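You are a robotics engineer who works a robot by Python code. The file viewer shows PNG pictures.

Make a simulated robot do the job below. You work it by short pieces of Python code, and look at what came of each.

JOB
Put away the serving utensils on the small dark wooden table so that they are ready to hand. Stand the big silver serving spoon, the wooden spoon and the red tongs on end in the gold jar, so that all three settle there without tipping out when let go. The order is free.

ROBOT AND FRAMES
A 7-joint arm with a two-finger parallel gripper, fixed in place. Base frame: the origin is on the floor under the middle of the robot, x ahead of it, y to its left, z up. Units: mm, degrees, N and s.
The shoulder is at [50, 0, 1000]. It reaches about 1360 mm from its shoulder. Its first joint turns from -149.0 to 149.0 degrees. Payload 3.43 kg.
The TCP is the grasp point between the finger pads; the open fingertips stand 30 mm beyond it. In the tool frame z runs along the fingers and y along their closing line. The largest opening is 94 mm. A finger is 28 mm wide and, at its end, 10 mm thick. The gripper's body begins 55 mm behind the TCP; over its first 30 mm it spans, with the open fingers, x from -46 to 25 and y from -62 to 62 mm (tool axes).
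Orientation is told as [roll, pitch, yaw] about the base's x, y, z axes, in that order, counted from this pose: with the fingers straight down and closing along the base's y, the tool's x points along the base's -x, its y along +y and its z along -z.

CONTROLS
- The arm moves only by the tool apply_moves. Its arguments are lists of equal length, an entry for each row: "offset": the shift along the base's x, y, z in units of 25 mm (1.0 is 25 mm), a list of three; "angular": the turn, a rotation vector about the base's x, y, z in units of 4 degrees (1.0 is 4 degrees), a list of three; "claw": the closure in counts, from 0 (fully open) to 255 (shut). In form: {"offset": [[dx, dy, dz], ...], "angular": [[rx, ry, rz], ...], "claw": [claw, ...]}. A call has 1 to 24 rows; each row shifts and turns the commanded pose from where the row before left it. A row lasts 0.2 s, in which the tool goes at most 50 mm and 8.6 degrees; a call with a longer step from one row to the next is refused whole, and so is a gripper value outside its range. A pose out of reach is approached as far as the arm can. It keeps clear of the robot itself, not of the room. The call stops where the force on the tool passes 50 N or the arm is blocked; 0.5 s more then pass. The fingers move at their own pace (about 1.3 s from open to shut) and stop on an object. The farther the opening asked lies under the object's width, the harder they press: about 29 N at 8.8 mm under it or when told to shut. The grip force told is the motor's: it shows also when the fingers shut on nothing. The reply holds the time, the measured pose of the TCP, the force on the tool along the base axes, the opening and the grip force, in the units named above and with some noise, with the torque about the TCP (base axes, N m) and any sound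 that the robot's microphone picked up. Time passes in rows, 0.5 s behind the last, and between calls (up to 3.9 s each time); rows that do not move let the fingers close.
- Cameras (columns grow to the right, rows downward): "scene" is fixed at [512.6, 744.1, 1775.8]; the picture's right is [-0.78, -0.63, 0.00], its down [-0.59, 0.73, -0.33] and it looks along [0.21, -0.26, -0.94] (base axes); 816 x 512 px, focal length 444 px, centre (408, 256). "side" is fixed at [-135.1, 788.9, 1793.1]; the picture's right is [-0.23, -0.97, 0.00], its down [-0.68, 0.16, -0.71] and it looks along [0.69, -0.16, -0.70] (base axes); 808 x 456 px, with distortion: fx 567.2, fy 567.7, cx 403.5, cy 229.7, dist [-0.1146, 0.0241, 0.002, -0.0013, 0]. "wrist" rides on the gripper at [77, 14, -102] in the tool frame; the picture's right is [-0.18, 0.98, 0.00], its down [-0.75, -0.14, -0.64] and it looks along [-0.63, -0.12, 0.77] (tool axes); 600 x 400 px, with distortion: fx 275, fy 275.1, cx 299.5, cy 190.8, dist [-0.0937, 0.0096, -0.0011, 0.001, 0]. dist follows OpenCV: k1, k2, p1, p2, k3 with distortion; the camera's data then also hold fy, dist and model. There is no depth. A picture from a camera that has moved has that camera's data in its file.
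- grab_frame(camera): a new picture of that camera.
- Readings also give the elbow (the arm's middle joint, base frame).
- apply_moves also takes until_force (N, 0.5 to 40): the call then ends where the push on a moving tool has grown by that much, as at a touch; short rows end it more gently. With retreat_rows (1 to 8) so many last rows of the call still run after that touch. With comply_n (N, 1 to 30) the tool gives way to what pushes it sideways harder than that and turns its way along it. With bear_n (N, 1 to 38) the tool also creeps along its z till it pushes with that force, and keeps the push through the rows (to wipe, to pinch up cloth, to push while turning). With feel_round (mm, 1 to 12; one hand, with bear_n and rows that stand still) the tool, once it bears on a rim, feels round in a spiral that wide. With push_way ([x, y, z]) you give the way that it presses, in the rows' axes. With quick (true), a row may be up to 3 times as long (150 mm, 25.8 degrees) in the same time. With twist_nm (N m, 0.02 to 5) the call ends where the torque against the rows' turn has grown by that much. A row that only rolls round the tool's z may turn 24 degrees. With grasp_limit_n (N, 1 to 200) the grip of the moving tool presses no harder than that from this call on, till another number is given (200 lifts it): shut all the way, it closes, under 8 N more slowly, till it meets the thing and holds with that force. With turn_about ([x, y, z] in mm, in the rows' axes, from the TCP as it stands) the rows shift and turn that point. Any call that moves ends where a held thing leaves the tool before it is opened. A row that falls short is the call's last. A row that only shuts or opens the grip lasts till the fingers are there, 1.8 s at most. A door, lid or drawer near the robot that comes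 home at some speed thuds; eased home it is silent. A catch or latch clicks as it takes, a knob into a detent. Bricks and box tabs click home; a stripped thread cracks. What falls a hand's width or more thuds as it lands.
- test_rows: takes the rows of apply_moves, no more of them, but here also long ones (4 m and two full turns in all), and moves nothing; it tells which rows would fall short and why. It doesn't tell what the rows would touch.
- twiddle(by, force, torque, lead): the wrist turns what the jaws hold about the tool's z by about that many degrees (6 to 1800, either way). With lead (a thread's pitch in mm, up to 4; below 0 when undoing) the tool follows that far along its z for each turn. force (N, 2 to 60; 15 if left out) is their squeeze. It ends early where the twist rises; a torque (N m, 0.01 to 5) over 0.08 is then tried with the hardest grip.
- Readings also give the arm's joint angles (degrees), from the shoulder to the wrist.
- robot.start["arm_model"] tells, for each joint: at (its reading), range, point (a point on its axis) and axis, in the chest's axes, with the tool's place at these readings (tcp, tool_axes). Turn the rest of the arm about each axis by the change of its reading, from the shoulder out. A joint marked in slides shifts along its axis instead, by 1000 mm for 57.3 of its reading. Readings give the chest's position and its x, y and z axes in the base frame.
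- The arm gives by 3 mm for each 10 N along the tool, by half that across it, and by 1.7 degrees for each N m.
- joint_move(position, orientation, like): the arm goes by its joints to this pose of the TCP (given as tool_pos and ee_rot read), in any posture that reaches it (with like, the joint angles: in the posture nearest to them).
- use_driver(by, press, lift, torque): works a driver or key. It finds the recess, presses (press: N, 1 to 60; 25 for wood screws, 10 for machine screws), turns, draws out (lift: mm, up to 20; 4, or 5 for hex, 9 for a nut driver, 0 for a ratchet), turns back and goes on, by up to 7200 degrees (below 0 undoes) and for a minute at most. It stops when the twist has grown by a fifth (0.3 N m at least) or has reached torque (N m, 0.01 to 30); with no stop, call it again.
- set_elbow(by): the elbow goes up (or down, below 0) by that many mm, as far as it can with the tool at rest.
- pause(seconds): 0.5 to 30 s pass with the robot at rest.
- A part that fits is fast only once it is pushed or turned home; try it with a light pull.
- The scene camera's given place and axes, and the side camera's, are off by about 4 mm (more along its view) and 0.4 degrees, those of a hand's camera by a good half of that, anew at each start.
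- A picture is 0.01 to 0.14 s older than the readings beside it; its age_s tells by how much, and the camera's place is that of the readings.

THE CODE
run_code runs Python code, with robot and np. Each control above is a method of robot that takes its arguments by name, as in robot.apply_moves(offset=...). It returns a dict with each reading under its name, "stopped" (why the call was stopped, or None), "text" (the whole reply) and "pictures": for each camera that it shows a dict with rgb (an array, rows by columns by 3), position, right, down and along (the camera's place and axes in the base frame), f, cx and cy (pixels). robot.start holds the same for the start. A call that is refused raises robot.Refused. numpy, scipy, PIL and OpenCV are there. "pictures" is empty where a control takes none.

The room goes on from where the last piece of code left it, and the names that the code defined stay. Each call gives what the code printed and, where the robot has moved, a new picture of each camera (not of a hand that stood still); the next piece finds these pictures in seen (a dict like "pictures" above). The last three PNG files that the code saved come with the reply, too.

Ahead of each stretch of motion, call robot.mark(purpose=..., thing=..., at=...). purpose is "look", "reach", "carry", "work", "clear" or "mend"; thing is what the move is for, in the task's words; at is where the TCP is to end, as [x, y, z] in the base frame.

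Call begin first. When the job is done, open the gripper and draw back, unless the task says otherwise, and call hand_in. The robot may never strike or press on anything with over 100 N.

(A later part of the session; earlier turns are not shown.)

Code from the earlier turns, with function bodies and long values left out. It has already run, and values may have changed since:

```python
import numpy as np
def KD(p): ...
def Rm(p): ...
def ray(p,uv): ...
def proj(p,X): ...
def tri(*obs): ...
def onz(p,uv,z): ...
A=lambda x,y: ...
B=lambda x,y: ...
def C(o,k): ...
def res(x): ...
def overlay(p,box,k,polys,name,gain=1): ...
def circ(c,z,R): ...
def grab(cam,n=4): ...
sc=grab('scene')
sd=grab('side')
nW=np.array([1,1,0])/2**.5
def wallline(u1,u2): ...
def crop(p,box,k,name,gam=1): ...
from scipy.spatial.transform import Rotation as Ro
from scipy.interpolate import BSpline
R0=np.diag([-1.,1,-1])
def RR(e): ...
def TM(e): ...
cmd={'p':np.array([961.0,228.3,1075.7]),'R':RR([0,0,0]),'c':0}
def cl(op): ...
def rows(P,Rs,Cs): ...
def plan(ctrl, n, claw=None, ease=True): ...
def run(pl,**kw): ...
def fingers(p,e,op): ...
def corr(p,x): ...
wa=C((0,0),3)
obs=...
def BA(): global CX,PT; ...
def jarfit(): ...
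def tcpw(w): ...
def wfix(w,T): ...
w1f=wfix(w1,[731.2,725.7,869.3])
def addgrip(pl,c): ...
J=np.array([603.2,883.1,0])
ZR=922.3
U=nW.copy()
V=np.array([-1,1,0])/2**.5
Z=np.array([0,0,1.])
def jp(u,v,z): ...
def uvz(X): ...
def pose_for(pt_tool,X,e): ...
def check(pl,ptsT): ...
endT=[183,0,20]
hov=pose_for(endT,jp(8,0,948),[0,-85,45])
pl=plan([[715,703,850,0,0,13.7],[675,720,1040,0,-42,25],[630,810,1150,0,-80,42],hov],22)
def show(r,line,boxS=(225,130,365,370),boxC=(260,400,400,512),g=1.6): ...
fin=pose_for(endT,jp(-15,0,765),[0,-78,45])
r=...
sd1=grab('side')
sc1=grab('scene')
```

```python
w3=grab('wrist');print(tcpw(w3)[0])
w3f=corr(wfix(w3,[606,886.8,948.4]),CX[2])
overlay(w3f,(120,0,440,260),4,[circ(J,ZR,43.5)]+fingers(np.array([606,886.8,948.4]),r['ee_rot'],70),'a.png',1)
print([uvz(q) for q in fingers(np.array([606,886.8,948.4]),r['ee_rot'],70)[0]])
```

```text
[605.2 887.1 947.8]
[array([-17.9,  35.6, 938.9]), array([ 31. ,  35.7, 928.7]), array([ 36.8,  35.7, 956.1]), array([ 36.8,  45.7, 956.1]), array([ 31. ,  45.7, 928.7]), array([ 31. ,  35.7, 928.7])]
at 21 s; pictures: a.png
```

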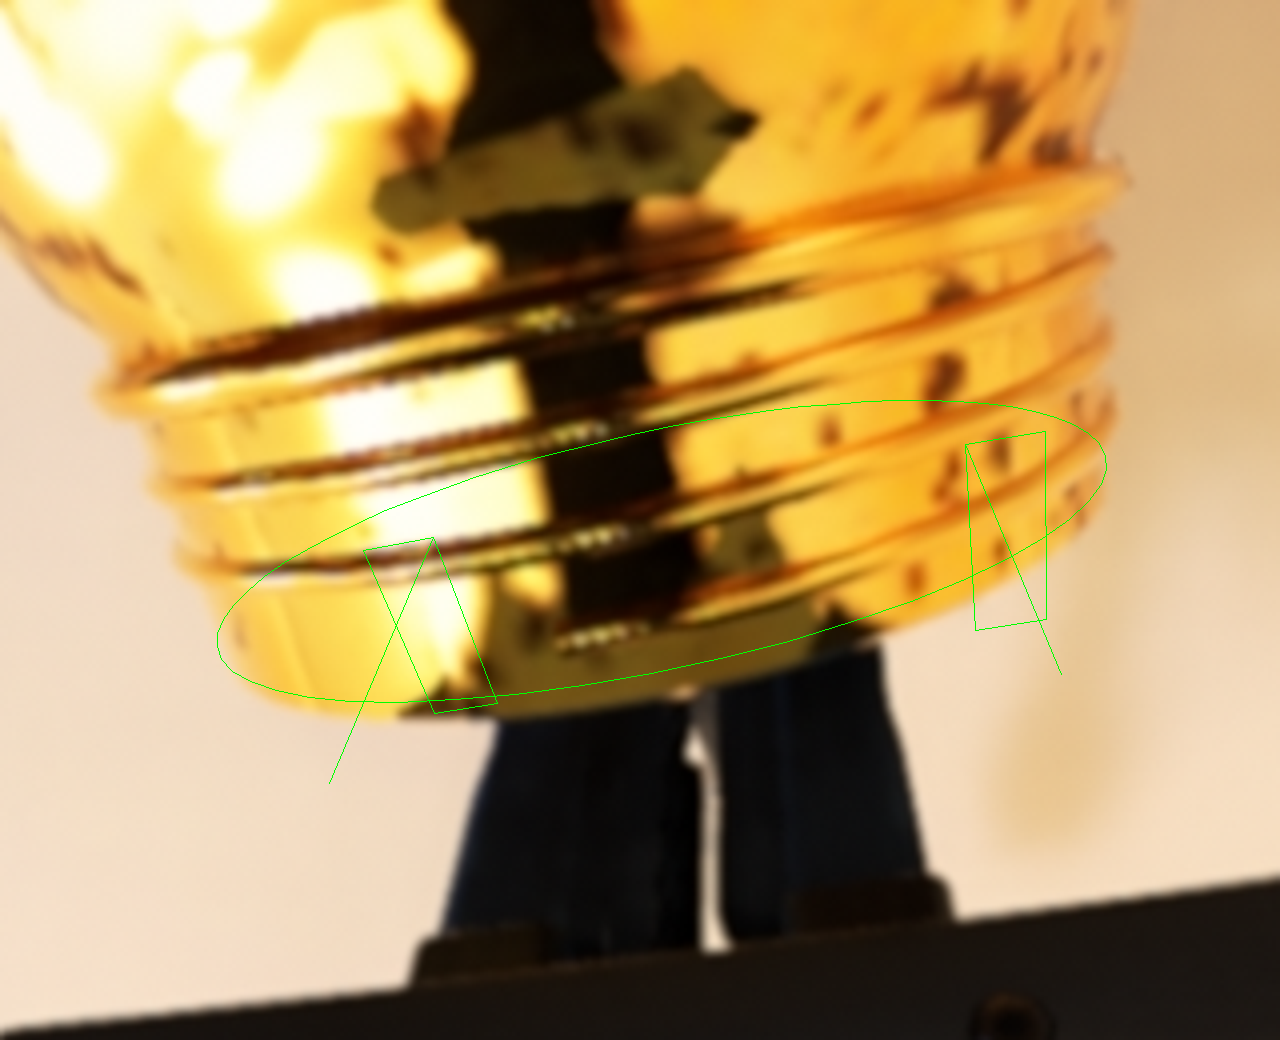

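```python
ZR=924.3
robot.mark(purpose='clear',thing='red tongs',at=[float(v) for v in cmd['p']])
def opening_rows(ops): return np.array([cmd['p']]*len(ops)),[cmd['R']]*len(ops),[cl(o) for o in ops]
r=run(opening_rows([20,32,44,56,72]))
sd1=grab('side');sc1=grab('scene')
show(r,[],boxS=(215,220,365,370))
```

```text
clock: 23.1
tool_pos: [605.9, 887.1, 948.8]
ee_rot: [0.7, -77.9, 44.3]
ft_force: [0.1, 0.4, 0.3]
mean force: [0.05, -0.13, -0.84]
torque: [-0.03, -0.02, 0.02]
opening: 71.5
grip_force: 0.0
joint angles: [-60.9, 89.3, 9.1, 11.3, -53.4, -19.5, 55.3]
joints allow a turn about the tool's z of: [110.0, -230.0] | stopped: None | cmd [605.7 885.6 948.2]
at 23 s; pictures: scene, wrist, side, a.png, b.png
```

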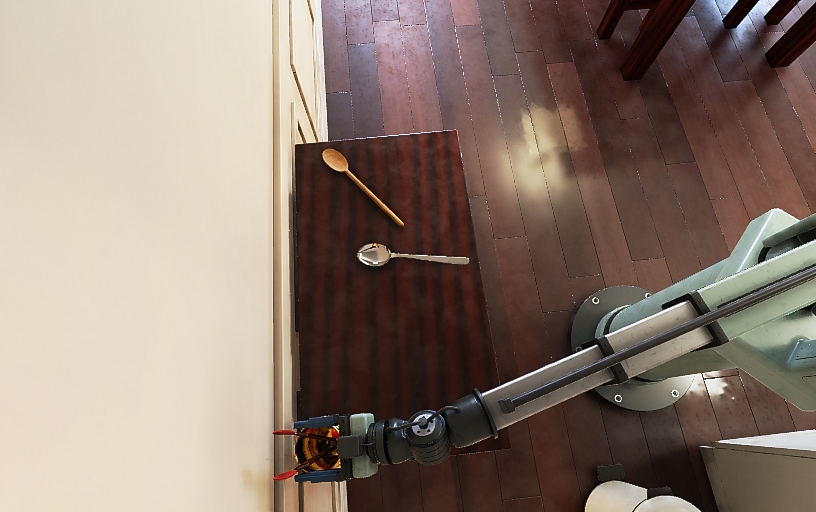

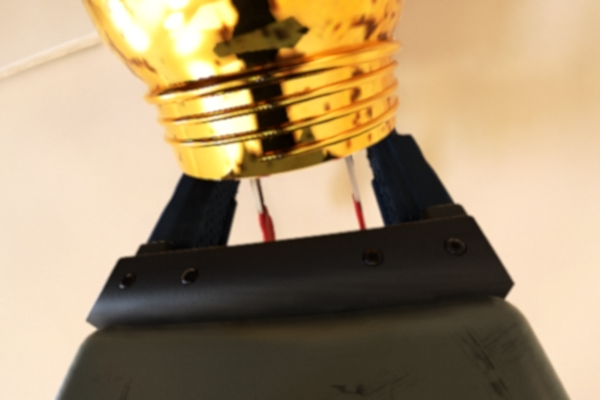

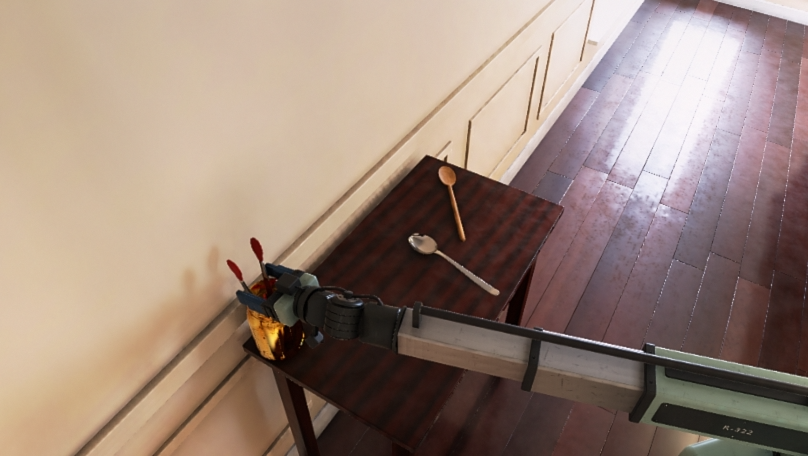

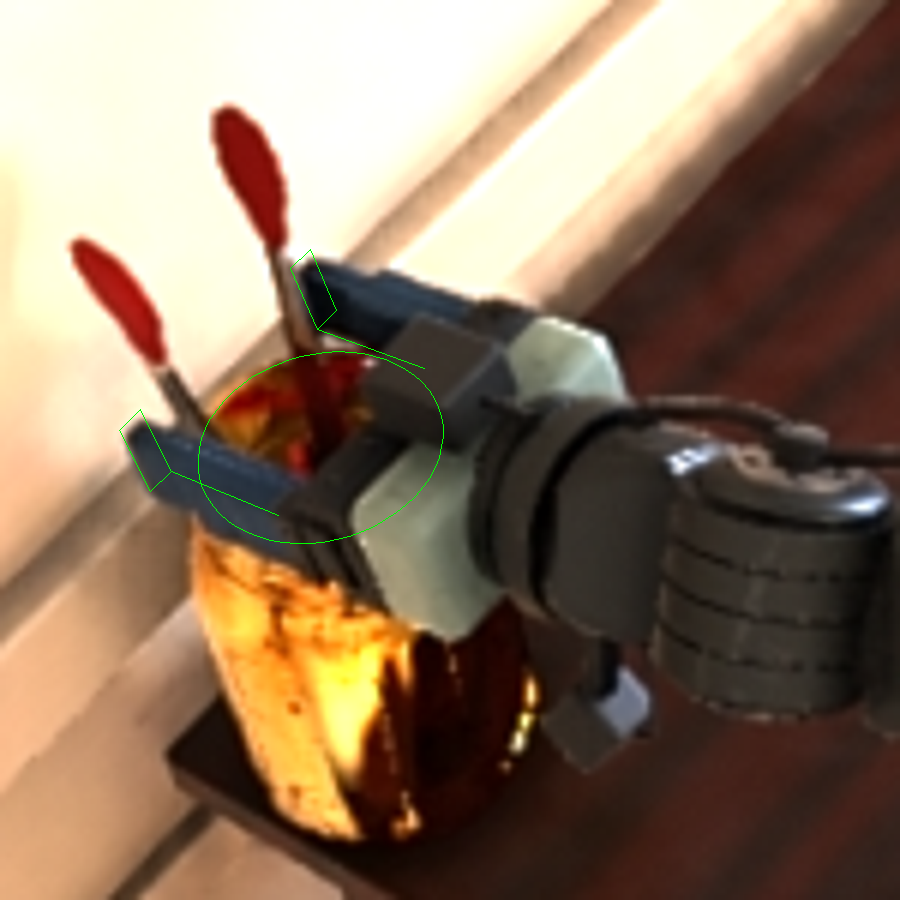

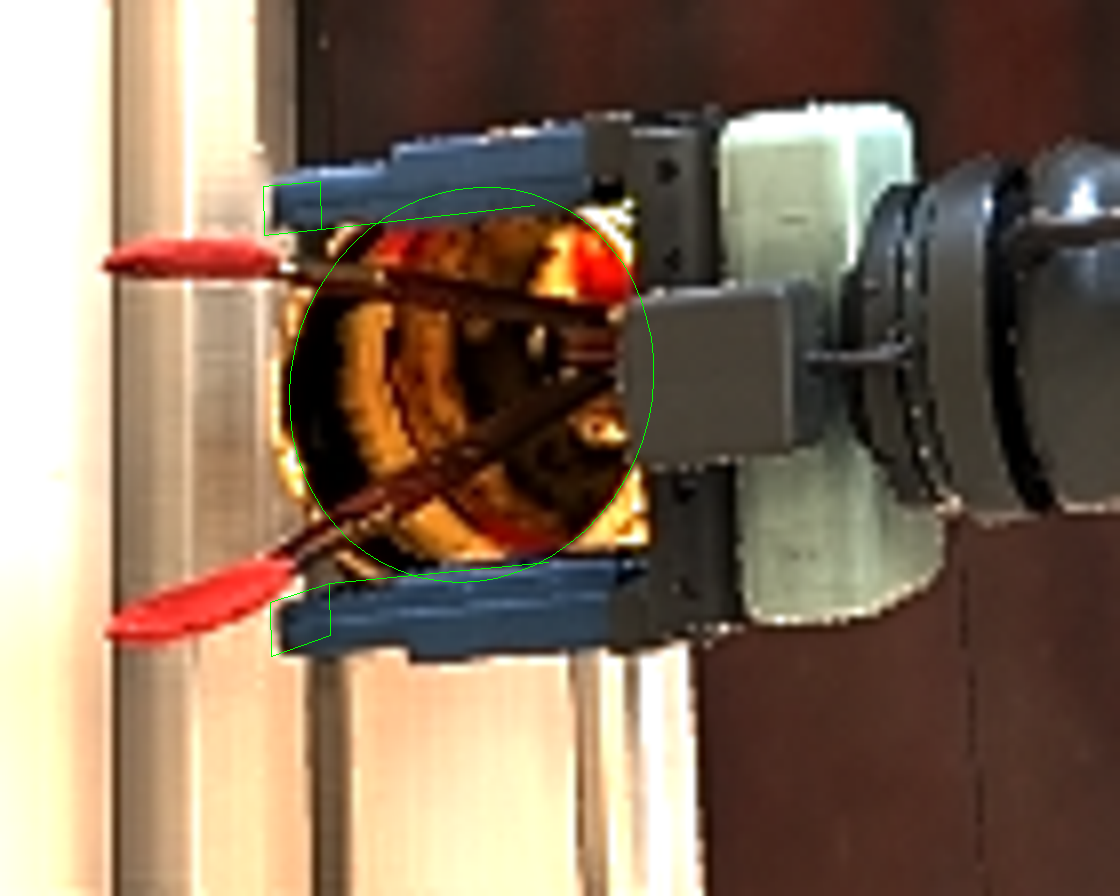

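```python
pl=plan([list(jp(-100,0,975))+[0,-76,45],[640,610,975,0,-25,39],[757,476,915,0,0,35.7],[759,477,855,0,0,35.7]],22,cl(40))
pl=(pl[0],pl[1],[cl(72)]*7+[cl(40)]*15)
ok=robot.test_rows(**rows(*pl))['text'];print(ok)
dmin=min((np.hypot(*q[:2])-53 if q[2]<ZR+3 else 999) for p,R in zip(pl[0],pl[1]) for t in([14,46,30],[14,-46,30],[14,0,30],[100,14,-95],[25,0,-55]) for q in [uvz(p+R.as_matrix()@R0@np.array(t,float))]);print(dmin)
if dmin>15 and 'every row' in ok:
    robot.mark(purpose='reach',thing='big silver serving spoon',at=[760,478,798])
    r=run(pl)
    w4=grab('wrist');crop(w4,(100,0,500,270),3,'a.png',.8)
    sd1=grab('side');sc1=grab('scene')
    crop(sc1,(265,405,370,490),10,'b.png',.6);crop(sd1,(215,225,325,370),8,'c.png',.7)
```

```text
every row is in reach
63.792739963259635
clock: 27.8
tool_pos: [759.3, 479.0, 855.3]
ee_rot: [-0.1, 0.1, 35.9]
ft_force: [-0.9, -0.5, 0.4]
torque: [0.0, 0.02, 0.0]
opening: 40.5
grip_force: 0.0
joint angles: [-34.0, 93.8, 9.3, 11.2, -0.1, -93.9, -1.9]
joints allow a turn about the tool's z of: [170.0, -170.0] | stopped: None | cmd [759. 477. 855.]
at 28 s; pictures: scene, wrist, side, a.png, b.png, c.png
```

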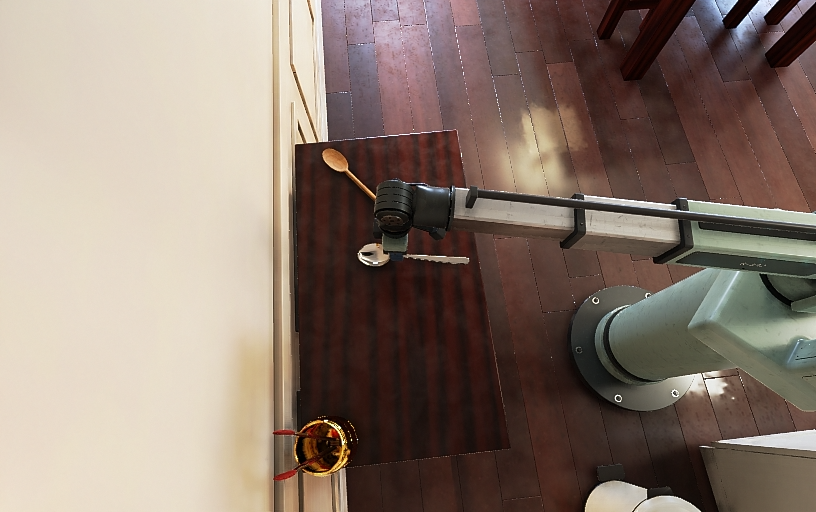

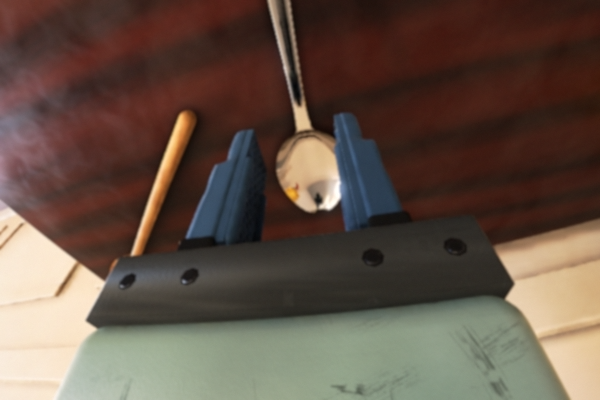

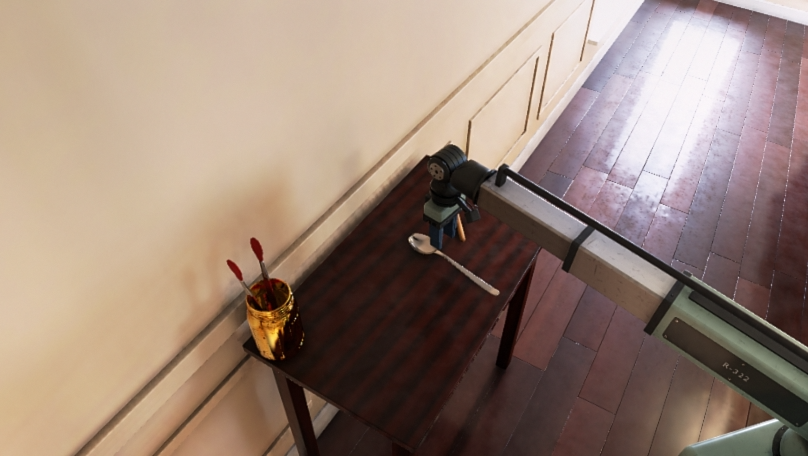

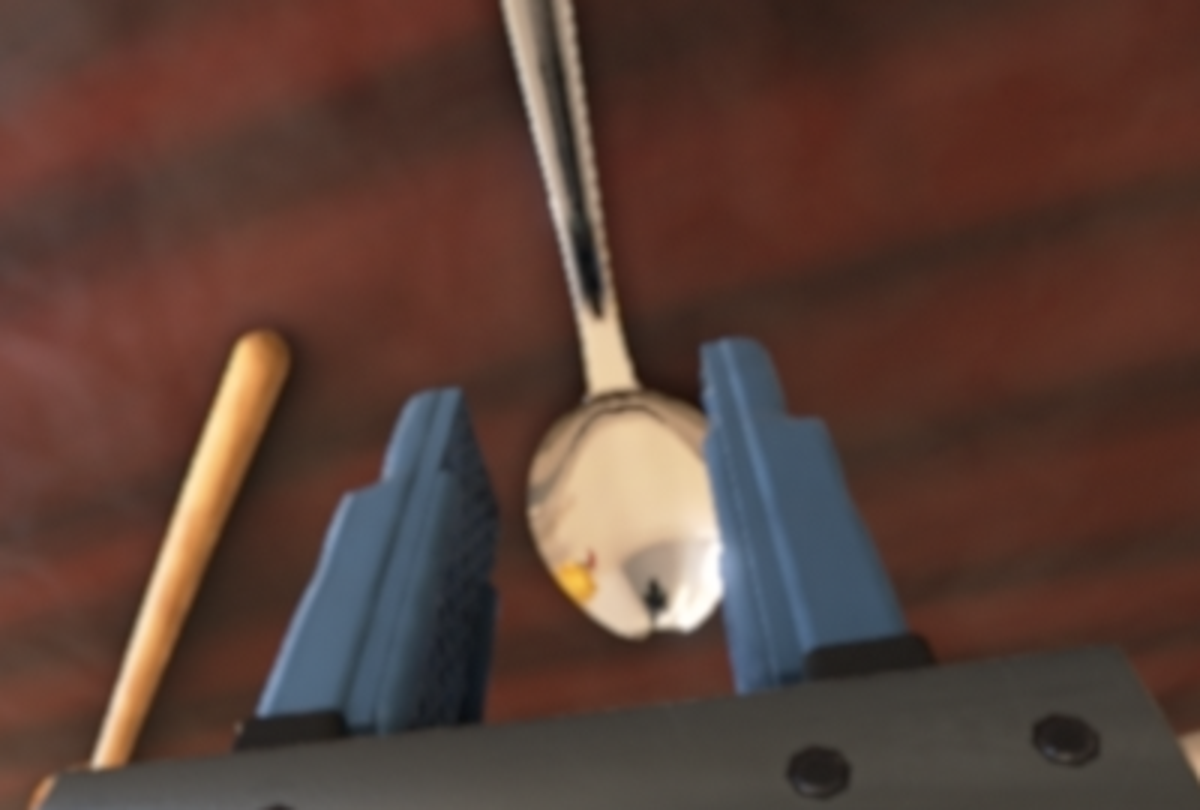

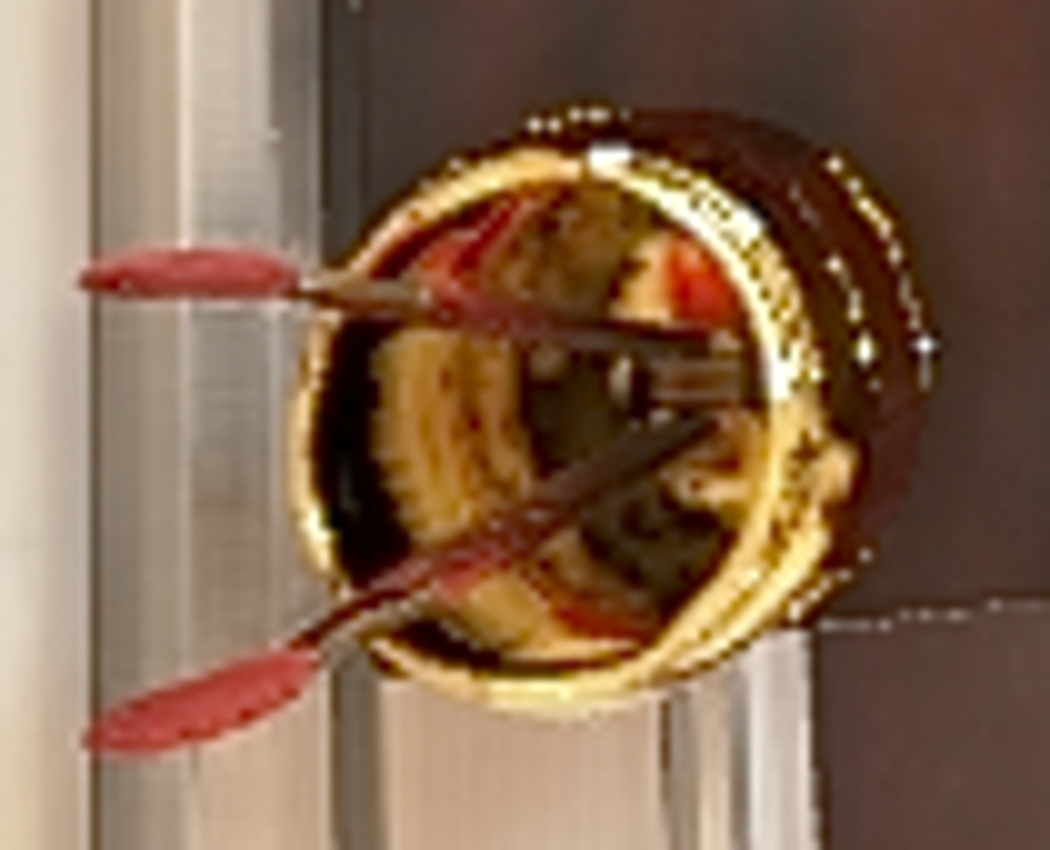

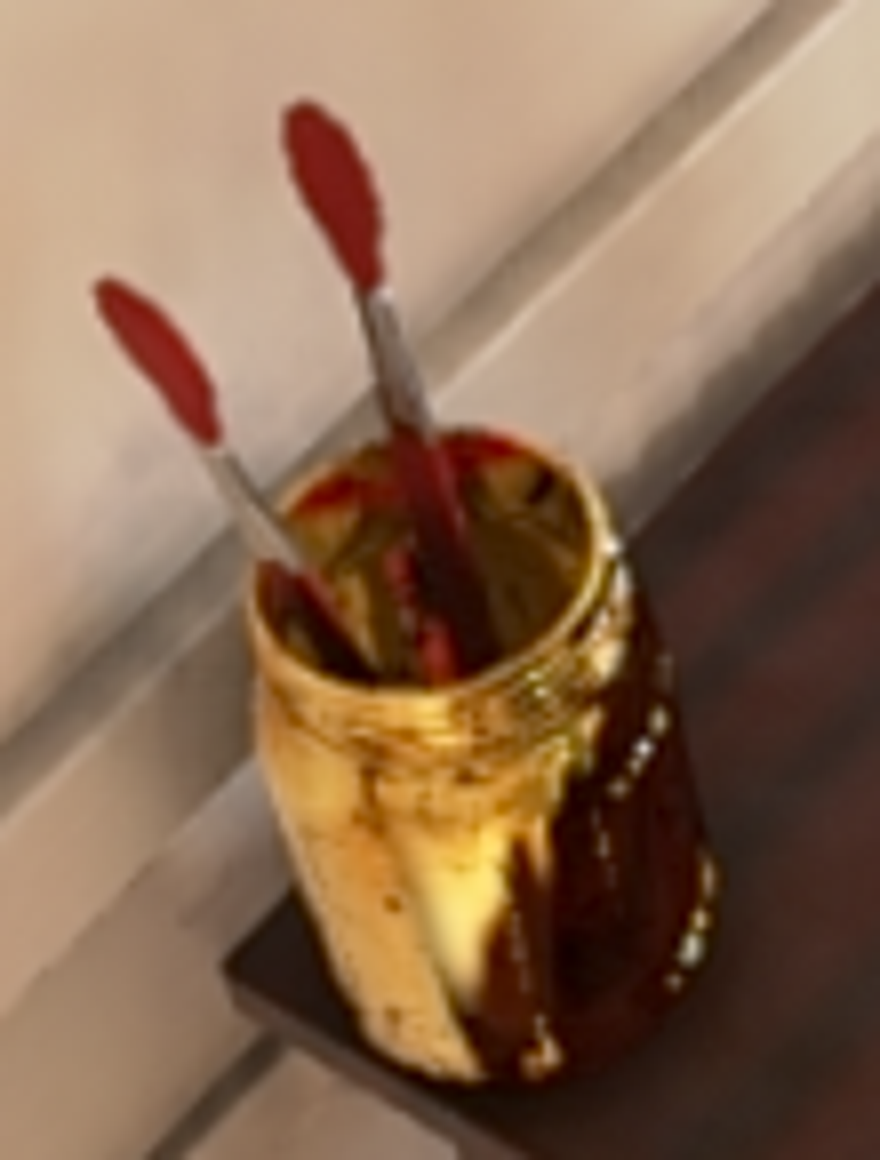

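```python
print(tcpw(w4)[0])
w4f=wfix(w4,[759,478.4,855]);q=C((100,0),3)
obs['sneck'].append((2,w4f,q(614,392),1))
obs['wend'].append((2,w4f,q(266,335),1.5))
obs['sbtip']=[(0,sc,A(348,578),.8),(1,sd,B(757,387),1),(2,w4f,q(655,641),1.5),(2,w1f,wa(303,603),2)]
CXold=CX.copy();BA();print(jarfit())
c0,c1,c2=corr(sc1,CX[0]),corr(sd1,CX[1]),corr(w4f,CX[2])
a=C((265,405),10);b=C((215,225),8)
for n,p1,p2 in[('Rtip',(82,279),(298,103)),('Ltip',(85,743),(103,282)),('Ra',(298,282),(370,292)),('La',(305,660),(212,448))]:
    X,e=tri((c0,a(*p1)),(c1,b(*p2)));print(n,uvz(X),e)
print('hinge',uvz(onz(c0,a(700,382),786)))
print(onz(c2,q(614,392),775),onz(c2,q(537,0),771),onz(c2,q(590,280),777))
# height profile of the handle: side-camera rays on the spoon's upright plane
cc=C((395,155),8);N=PT['sneck'];E=PT['send'];ax=(N-E)*[1,1,0];ax/=np.linalg.norm(ax);nn=np.cross(Z,ax)
for cam,uv in [(c1,cc(328,772)),(c1,cc(380,797)),(c1,cc(450,852)),(c1,cc(600,955)),(c1,cc(820,1105)),(corr(w1f,CX[2]),wa(85,425)),(corr(w1f,CX[2]),wa(45,402)),(corr(w1f,CX[2]),wa(2,368))]:
    o,d=ray(cam,uv);X=o+d*((N-o)@nn)/(d@nn);print(round((X-N)@ax,1),round(X[2],1))
```

```text
[758.1 478.2 854.3]
[[0.12, -1.65, 2.81, -0.13, 0.03, -0.03], [-0.05, 0.67, -0.5, 0.06, -0.21, 0.07], [1.72, -0.67, 2.5, -0.03, 0.05, -0.02]] 1.7314445241571927
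c1 [1177.6  402.2  756.3] [6.9 3.3 7.7]
c2 [868.1  95.9 759.5] [4.7 4.9 7.1]
c3 [305.6 658.5 755.2] [1.9 1.6 4.7]
wneck [1014.7  379.8  767.7] [2.  1.6 2.6]
wend [800.9 406.6 762.6] [3.3 1.7 5.7]
sneck [772.  488.9 776.3] [1.2 0.9 1.9]
send [620.3 377.7 761.8] [2.6 2.3 5.2]
t1a [788.1 705.5 778.5] [1.9 0.7 2.5]
t1b [744.6 700.3 778.4] [1.9 0.7 3. ]
t2a [773.9 762.2 779.1] [1.8 0.8 2.5]
t2b [732.  746.9 780.8] [1.6 0.7 2.8]
hinge [581.9 686.4 788.8] [1.7 1.1 3.4]
ring [569.1 682.  773.4] [1.7 1.1 3.5]
sbtip [837.7 536.5 778.5] [2.4 1.8 2.9]
[603.3 883.1 922.6  40.2]
Rtip [  50.2  -34.  1026.1] [1.1, 1.1]
Ltip [  50.7   32.  1024.2] [0.9, 0.9]
Ra [ 30.4 -28.1 976.1] [1.1, 1.1]
La [ 30.3  29.2 975. ] [0.6, 0.6]
hinge [ -6.4   1.  786. ]
[772.2 489.4 775. ] [705.4 440.8 771. ] [749.  472.3 777. ]
-0.9 776.2
-20.9 778.9
-48.0 773.5
-104.5 768.3
-184.4 761.5
0.9 776.9
-10.1 779.3
-23.5 779.5
at 28 s; pictures: none, as the robot has not moved
```

```python
robot.mark(purpose='reach',thing='big silver serving spoon',at=[759.4,478.6,798])
r=run(addgrip(plan([[759.4,478.6,798,0,0,36.0]],6),255))
w5=grab('wrist');crop(w5,(100,0,500,270),3,'a.png',.8)
sd1=grab('side');crop(sd1,(395,205,515,305),8,'b.png',.7)
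```

```text
clock: 30.3
tool_pos: [759.8, 480.6, 800.0]
ee_rot: [-0.2, 0.1, 35.9]
ft_force: [0.6, -1.4, -0.1]
torque: [0.01, 0.01, 0.02]
opening: 9.0
grip_force: 28.8
joint angles: [-34.1, 90.0, 9.3, 11.2, -0.2, -90.1, -1.8]
joints allow a turn about the tool's z of: [170.0, -170.0] | stopped: None | cmd [759.4 478.6 798. ]
at 30 s; pictures: scene, wrist, side, a.png, b.png
```

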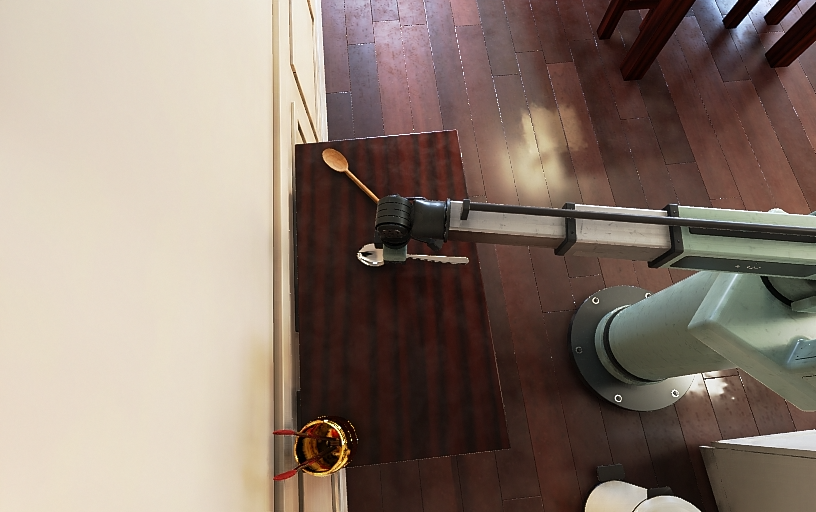

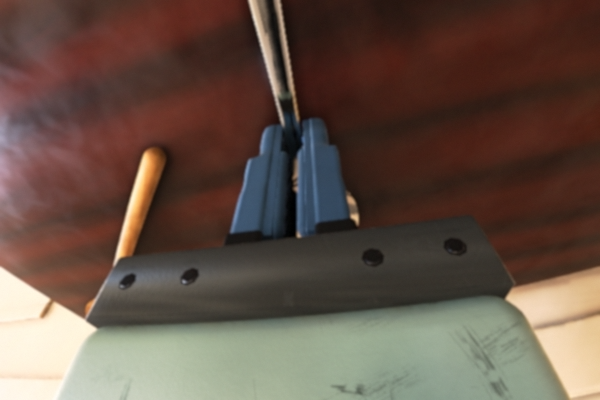

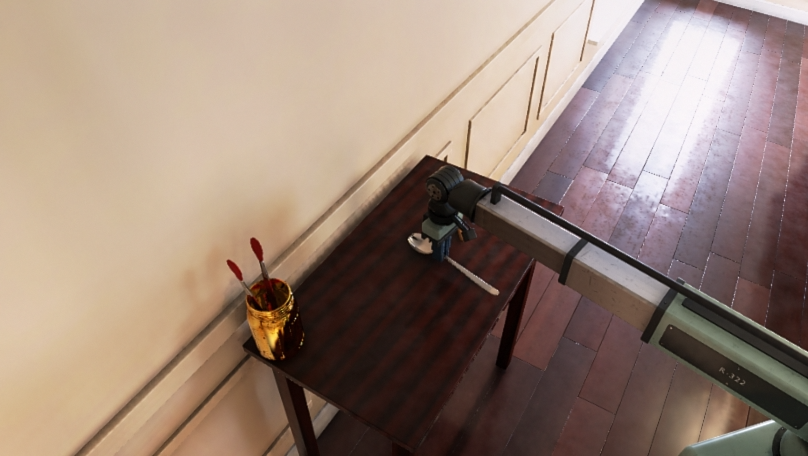

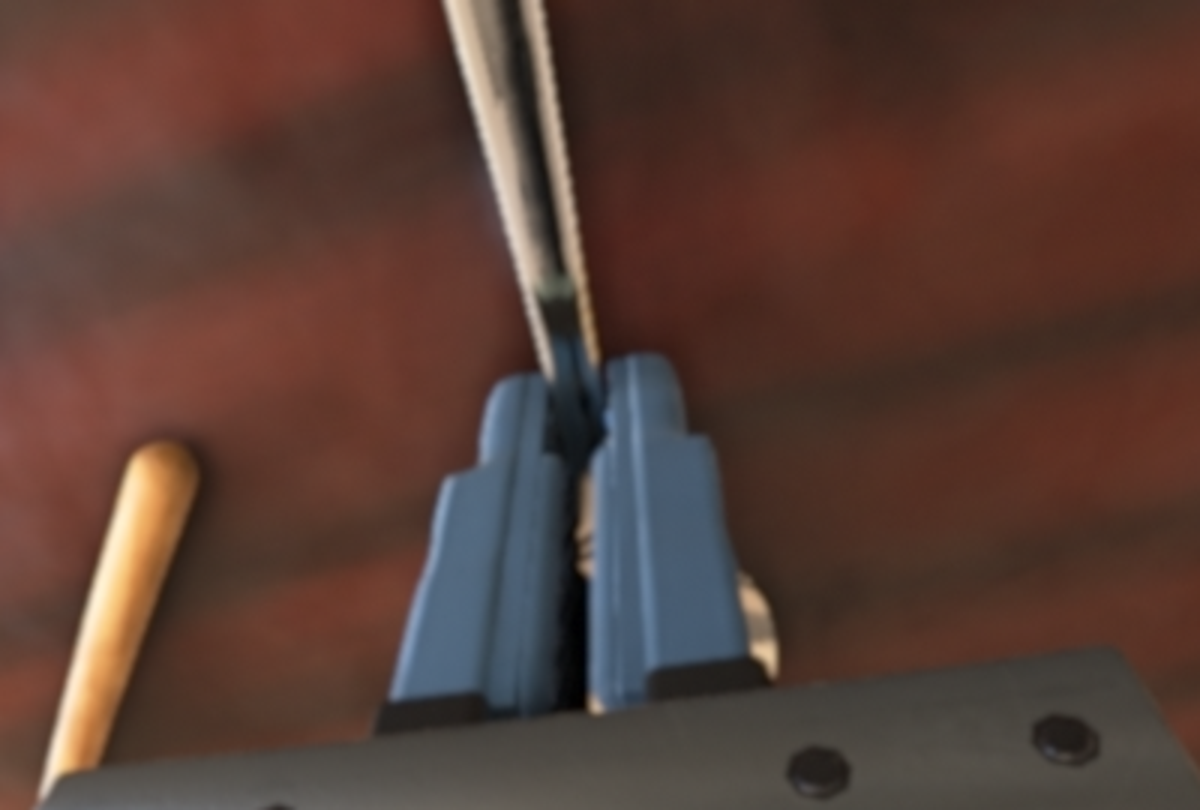

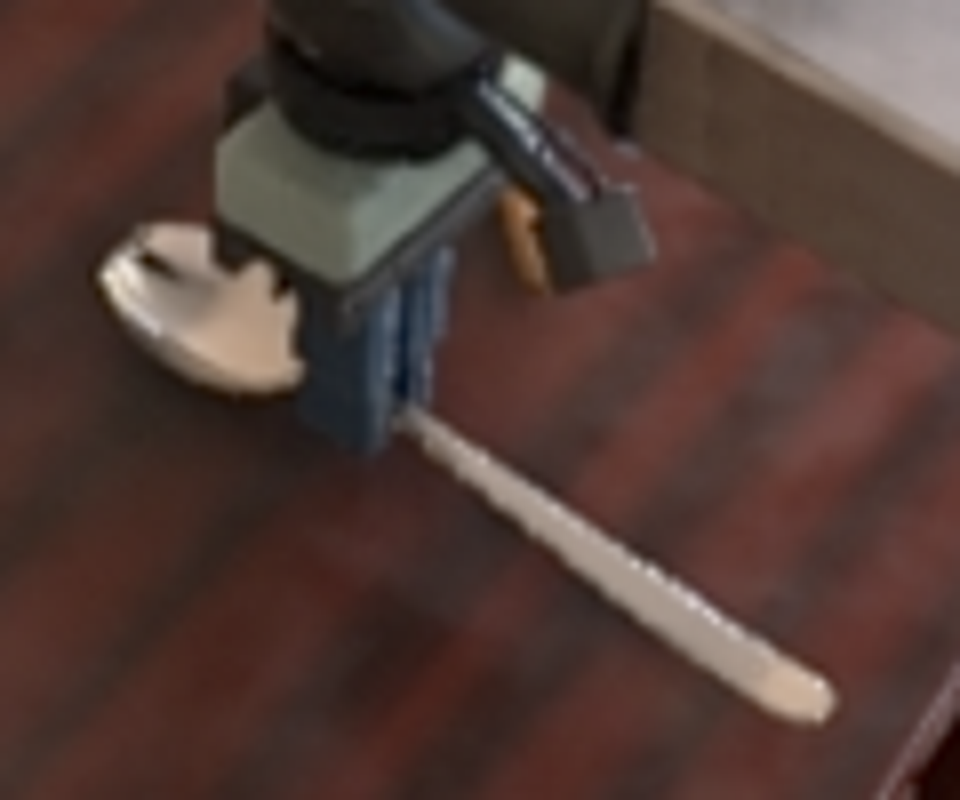

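```python
def RL(e): e=np.array(e,float);return Ro.from_euler('ZXY',e[...,[2,0,1]],degrees=True)   # e=[lean,pitch,yaw]
def plan(ctrl,n,claw=None,ease=True):
    Q=np.array([np.r_[cmd['p'],cmd['R'].as_euler('ZXY',degrees=True)[[1,2,0]]]]+[np.array(c,float) for c in ctrl])
    k=min(2,len(Q)-1);t=np.r_[[0]*k,np.linspace(0,1,len(Q)-k+1),[1]*k]
    sp=BSpline(t,Q,k);u=np.linspace(0,1,600);S=sp(u);Rs=RL(S[:,3:])
    ds=np.hypot(np.linalg.norm(np.diff(S[:,:3],axis=0),axis=1)/50,np.degrees((Rs[1:]*Rs[:-1].inv()).magnitude())/8.6)+1e-9
    L=np.r_[0,np.cumsum(ds)];m=max(1,n//4)
    v=np.array([min(1,(i+.7)/m,(n-i-.3)/m) if ease else 1 for i in range(n)],float)
    S=sp(np.interp(np.cumsum(v)/v.sum()*L[-1],L,u))
    return S[:,:3],[RL(e) for e in S[:,3:]],[cmd['c'] if claw is None else claw]*n
def pose_for(pt,X,e): return list(X-RL(e).as_matrix()@R0@np.array(pt,float)-[0,1.2,0])+list(e)
endS=[171,0,38]
hov=pose_for(endS,jp(-12,15,946),[-5,-78,45])
pl=plan([[757,480,900,0,0,36],[645,690,1110,-2,-58,42],pose_for(endS,jp(-50,-12,960),[-4,-77,45]),hov],23)
E=np.array([uvz(p+R.as_matrix()@R0@np.array(endS,float)) for p,R in zip(pl[0],pl[1])]);print(E)
ok=robot.test_rows(**rows(*pl))['text'];print(ok)
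if 'every row' in ok and all(e[2]>940 or np.hypot(*e[:2])>100 for e in E) and E[:,2].min()>762:
    robot.mark(purpose='carry',thing='big silver serving spoon',at=[float(v) for v in hov[:3]])
    r=run(pl)
    sd1=grab('side');sc1=grab('scene')
    show(r,[endS,[88,0,30],[-97,0,20]],boxS=(205,150,365,370),boxC=(220,400,380,512))
```

```text
[[-344.5 -369.5  765.9]
 [-344.1 -368.2  779.5]
 [-342.5 -364.4  798.5]
 [-338.5 -356.5  819.8]
 [-331.3 -343.7  840.1]
 [-321.4 -328.3  855.9]
 [-309.4 -311.7  867.9]
 [-295.7 -294.6  877.4]
 [-280.3 -277.   885.3]
 [-263.4 -259.   892.6]
 [-245.2 -240.3  900.3]
 [-225.7 -220.8  908.5]
 [-205.2 -200.1  917.3]
 [-183.6 -178.1  926.2]
 [-161.2 -154.3  935.1]
 [-138.1 -128.3  943.2]
 [-114.6  -99.3  949.2]
 [ -90.7  -67.7  952.1]
 [ -66.3  -37.8  953.6]
 [ -45.2  -14.6  952.9]
 [ -28.6    1.5  950.5]
 [ -17.5   10.7  947.6]
 [ -12.8   14.2  946. ]]
every row is in reach
clock: 35.4
tool_pos: [573.0, 895.0, 1120.5]
ee_rot: [-21.9, -77.1, 66.1]
ft_force: [-0.6, 0.3, -0.5]
torque: [-0.01, 0.0, 0.04]
opening: 9.0
grip_force: 28.5
joint angles: [-63.3, 100.8, 9.6, 11.3, -40.8, -30.0, 36.1]
joints allow a turn about the tool's z of: [130.0, -210.0] | stopped: None | cmd [ 572.2  893.7 1120.5]
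at 35 s; pictures: scene, wrist, side, a.png, b.png
```

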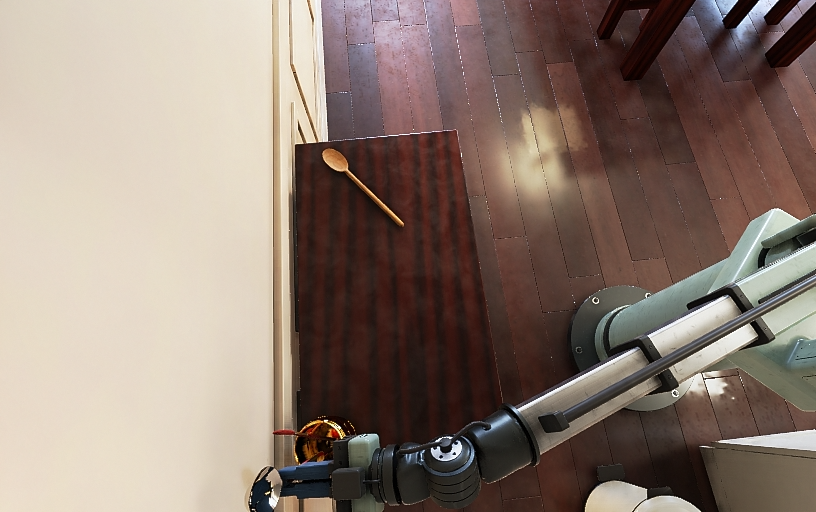

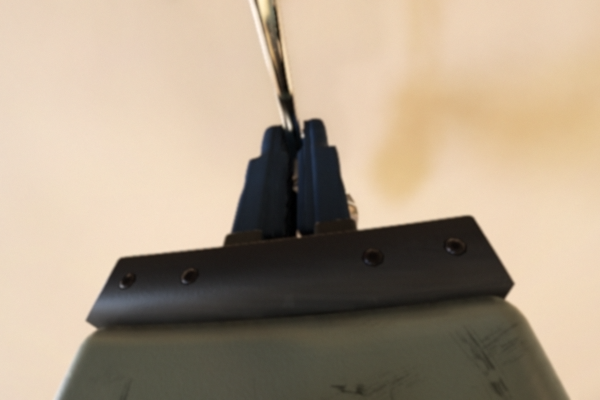

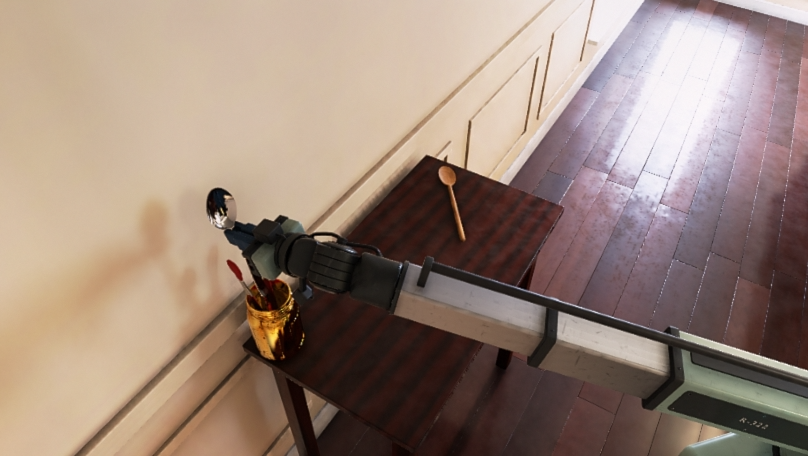

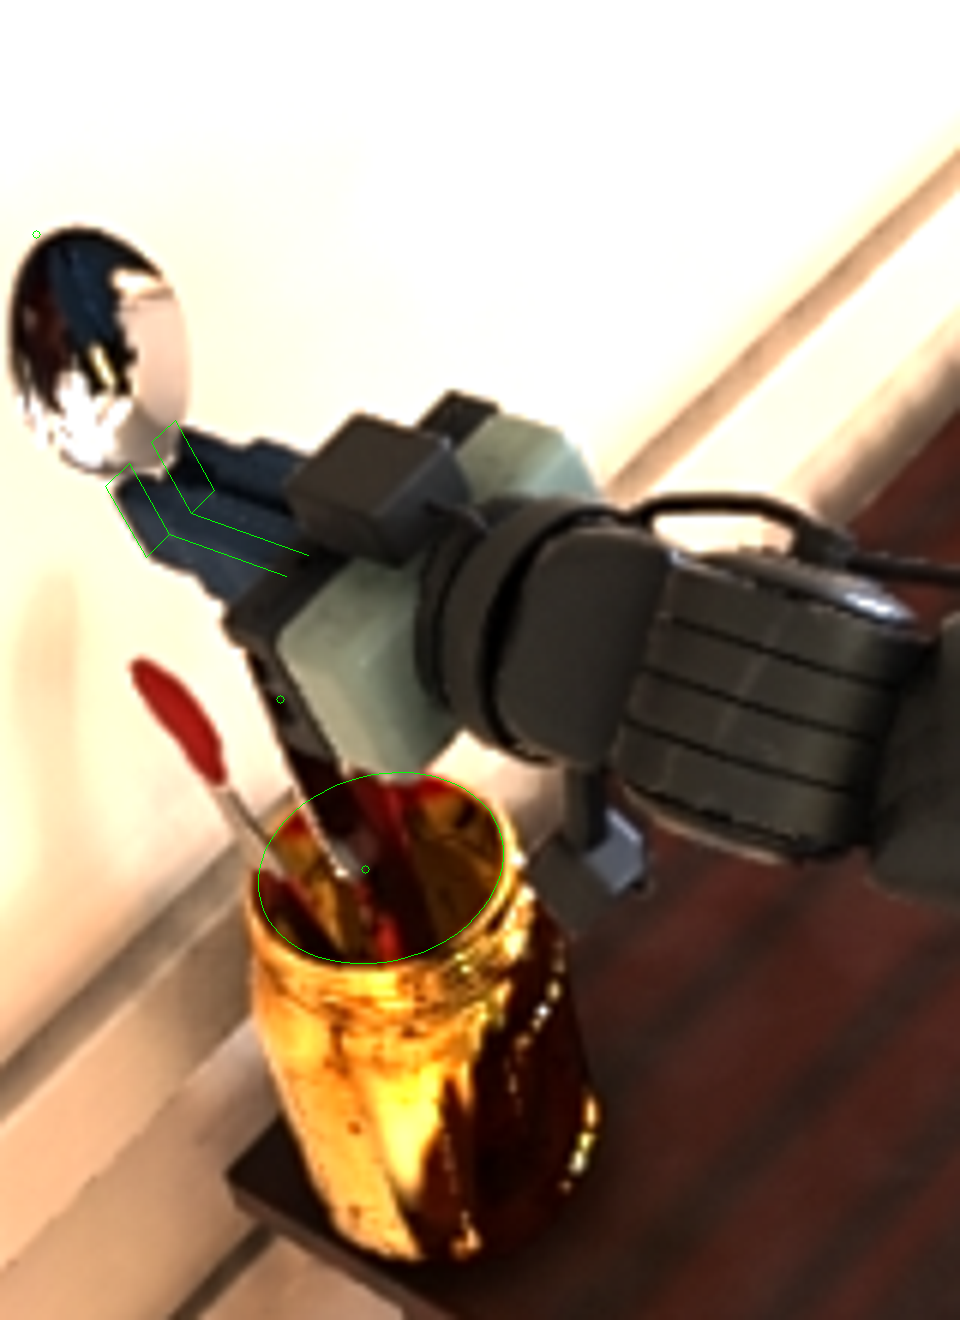

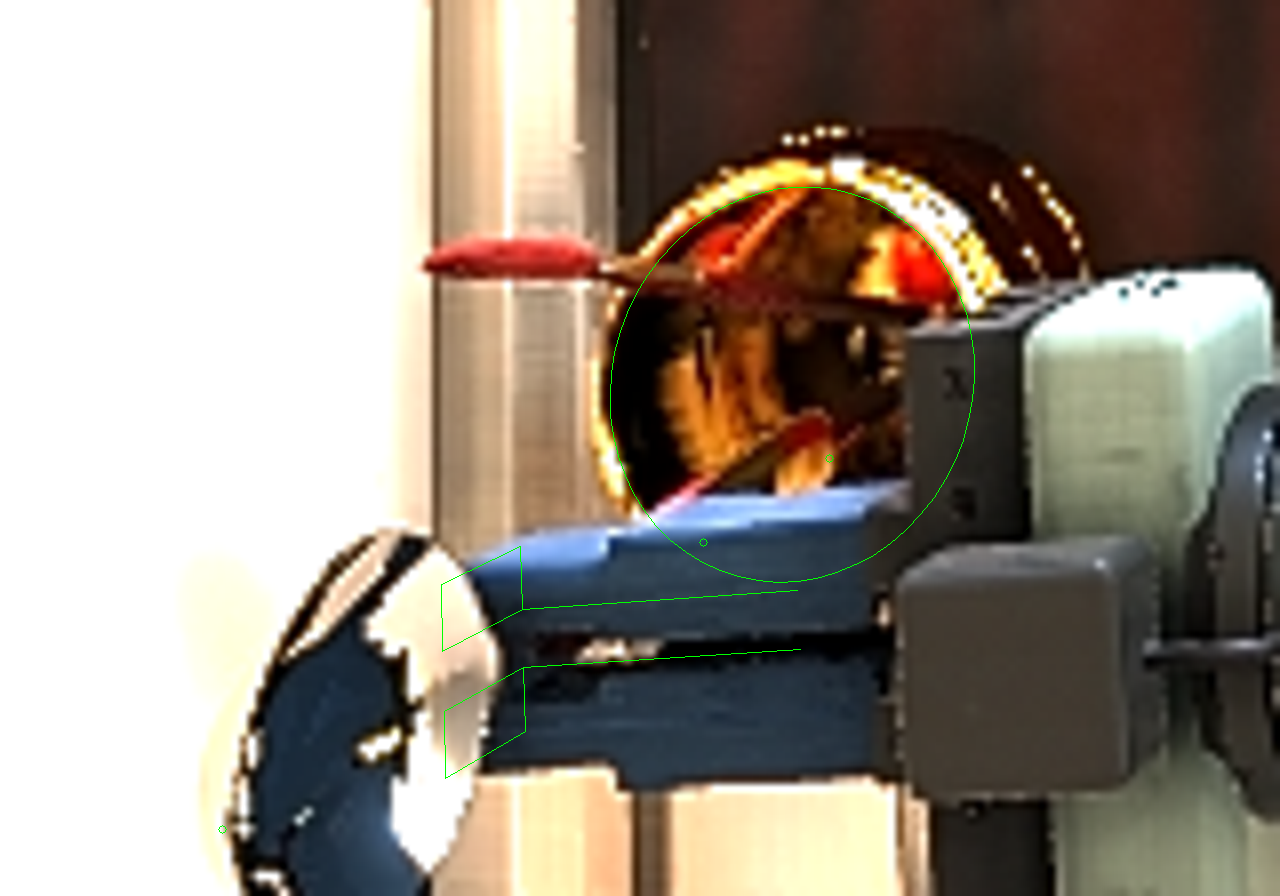

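```python
fin=pose_for(endS,jp(-33,9,777),[-7,-78,45])
M=RL(fin[3:]).as_matrix()@R0
print([uvz(np.array(fin[:3])+M@np.array(t,float)) for t in([14,22,30],[14,29,5],[14,0,21],[-58,0,40])])
robot.mark(purpose='carry',thing='big silver serving spoon',at=[float(v) for v in fin[:3]])
r=run(plan([pose_for(endS,jp(-31,10,800),[-7,-78,45])],11))
if not r['stopped'] and np.linalg.norm(np.array(r['ft_force'])+[0,0,.8])<2.8:
    r=run(plan([fin],7,ease=False),until_force=2.5)
sd1=grab('side');sc1=grab('scene')
show(r,[endS],boxS=(215,220,365,370))
```

```text
[array([ -9. ,  48.9, 928.4]), array([-33.5,  56.5, 932.7]), array([-17.8,  27.3, 932.9]), array([ 15.7,  35.4, 998.9])]
clock: 38.0
tool_pos: [557.7, 883.1, 973.3]
ee_rot: [-29.5, -75.9, 73.6]
ft_force: [0.4, -0.7, -0.6]
torque: [0.0, 0.01, 0.03]
opening: 9.0
grip_force: 29.4
joint angles: [-63.9, 91.1, 8.8, 10.3, -56.3, -24.4, 51.3]
joints allow a turn about the tool's z of: [120.0, -220.0] | stopped: None | cmd [558.  881.  973.9]
clock: 39.8
tool_pos: [559.1, 881.8, 951.3]
ee_rot: [-29.4, -75.9, 73.5]
ft_force: [-0.2, 0.1, -0.6]
torque: [-0.03, -0.02, 0.01]
opening: 9.0
grip_force: 29.1
joint angles: [-63.9, 89.6, 8.7, 10.3, -59.3, -23.6, 54.6]
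joints allow a turn about the tool's z of: [110.0, -220.0] | stopped: None | cmd [557.3 878.9 950.9]
at 40 s; pictures: scene, wrist, side, a.png, b.png
```

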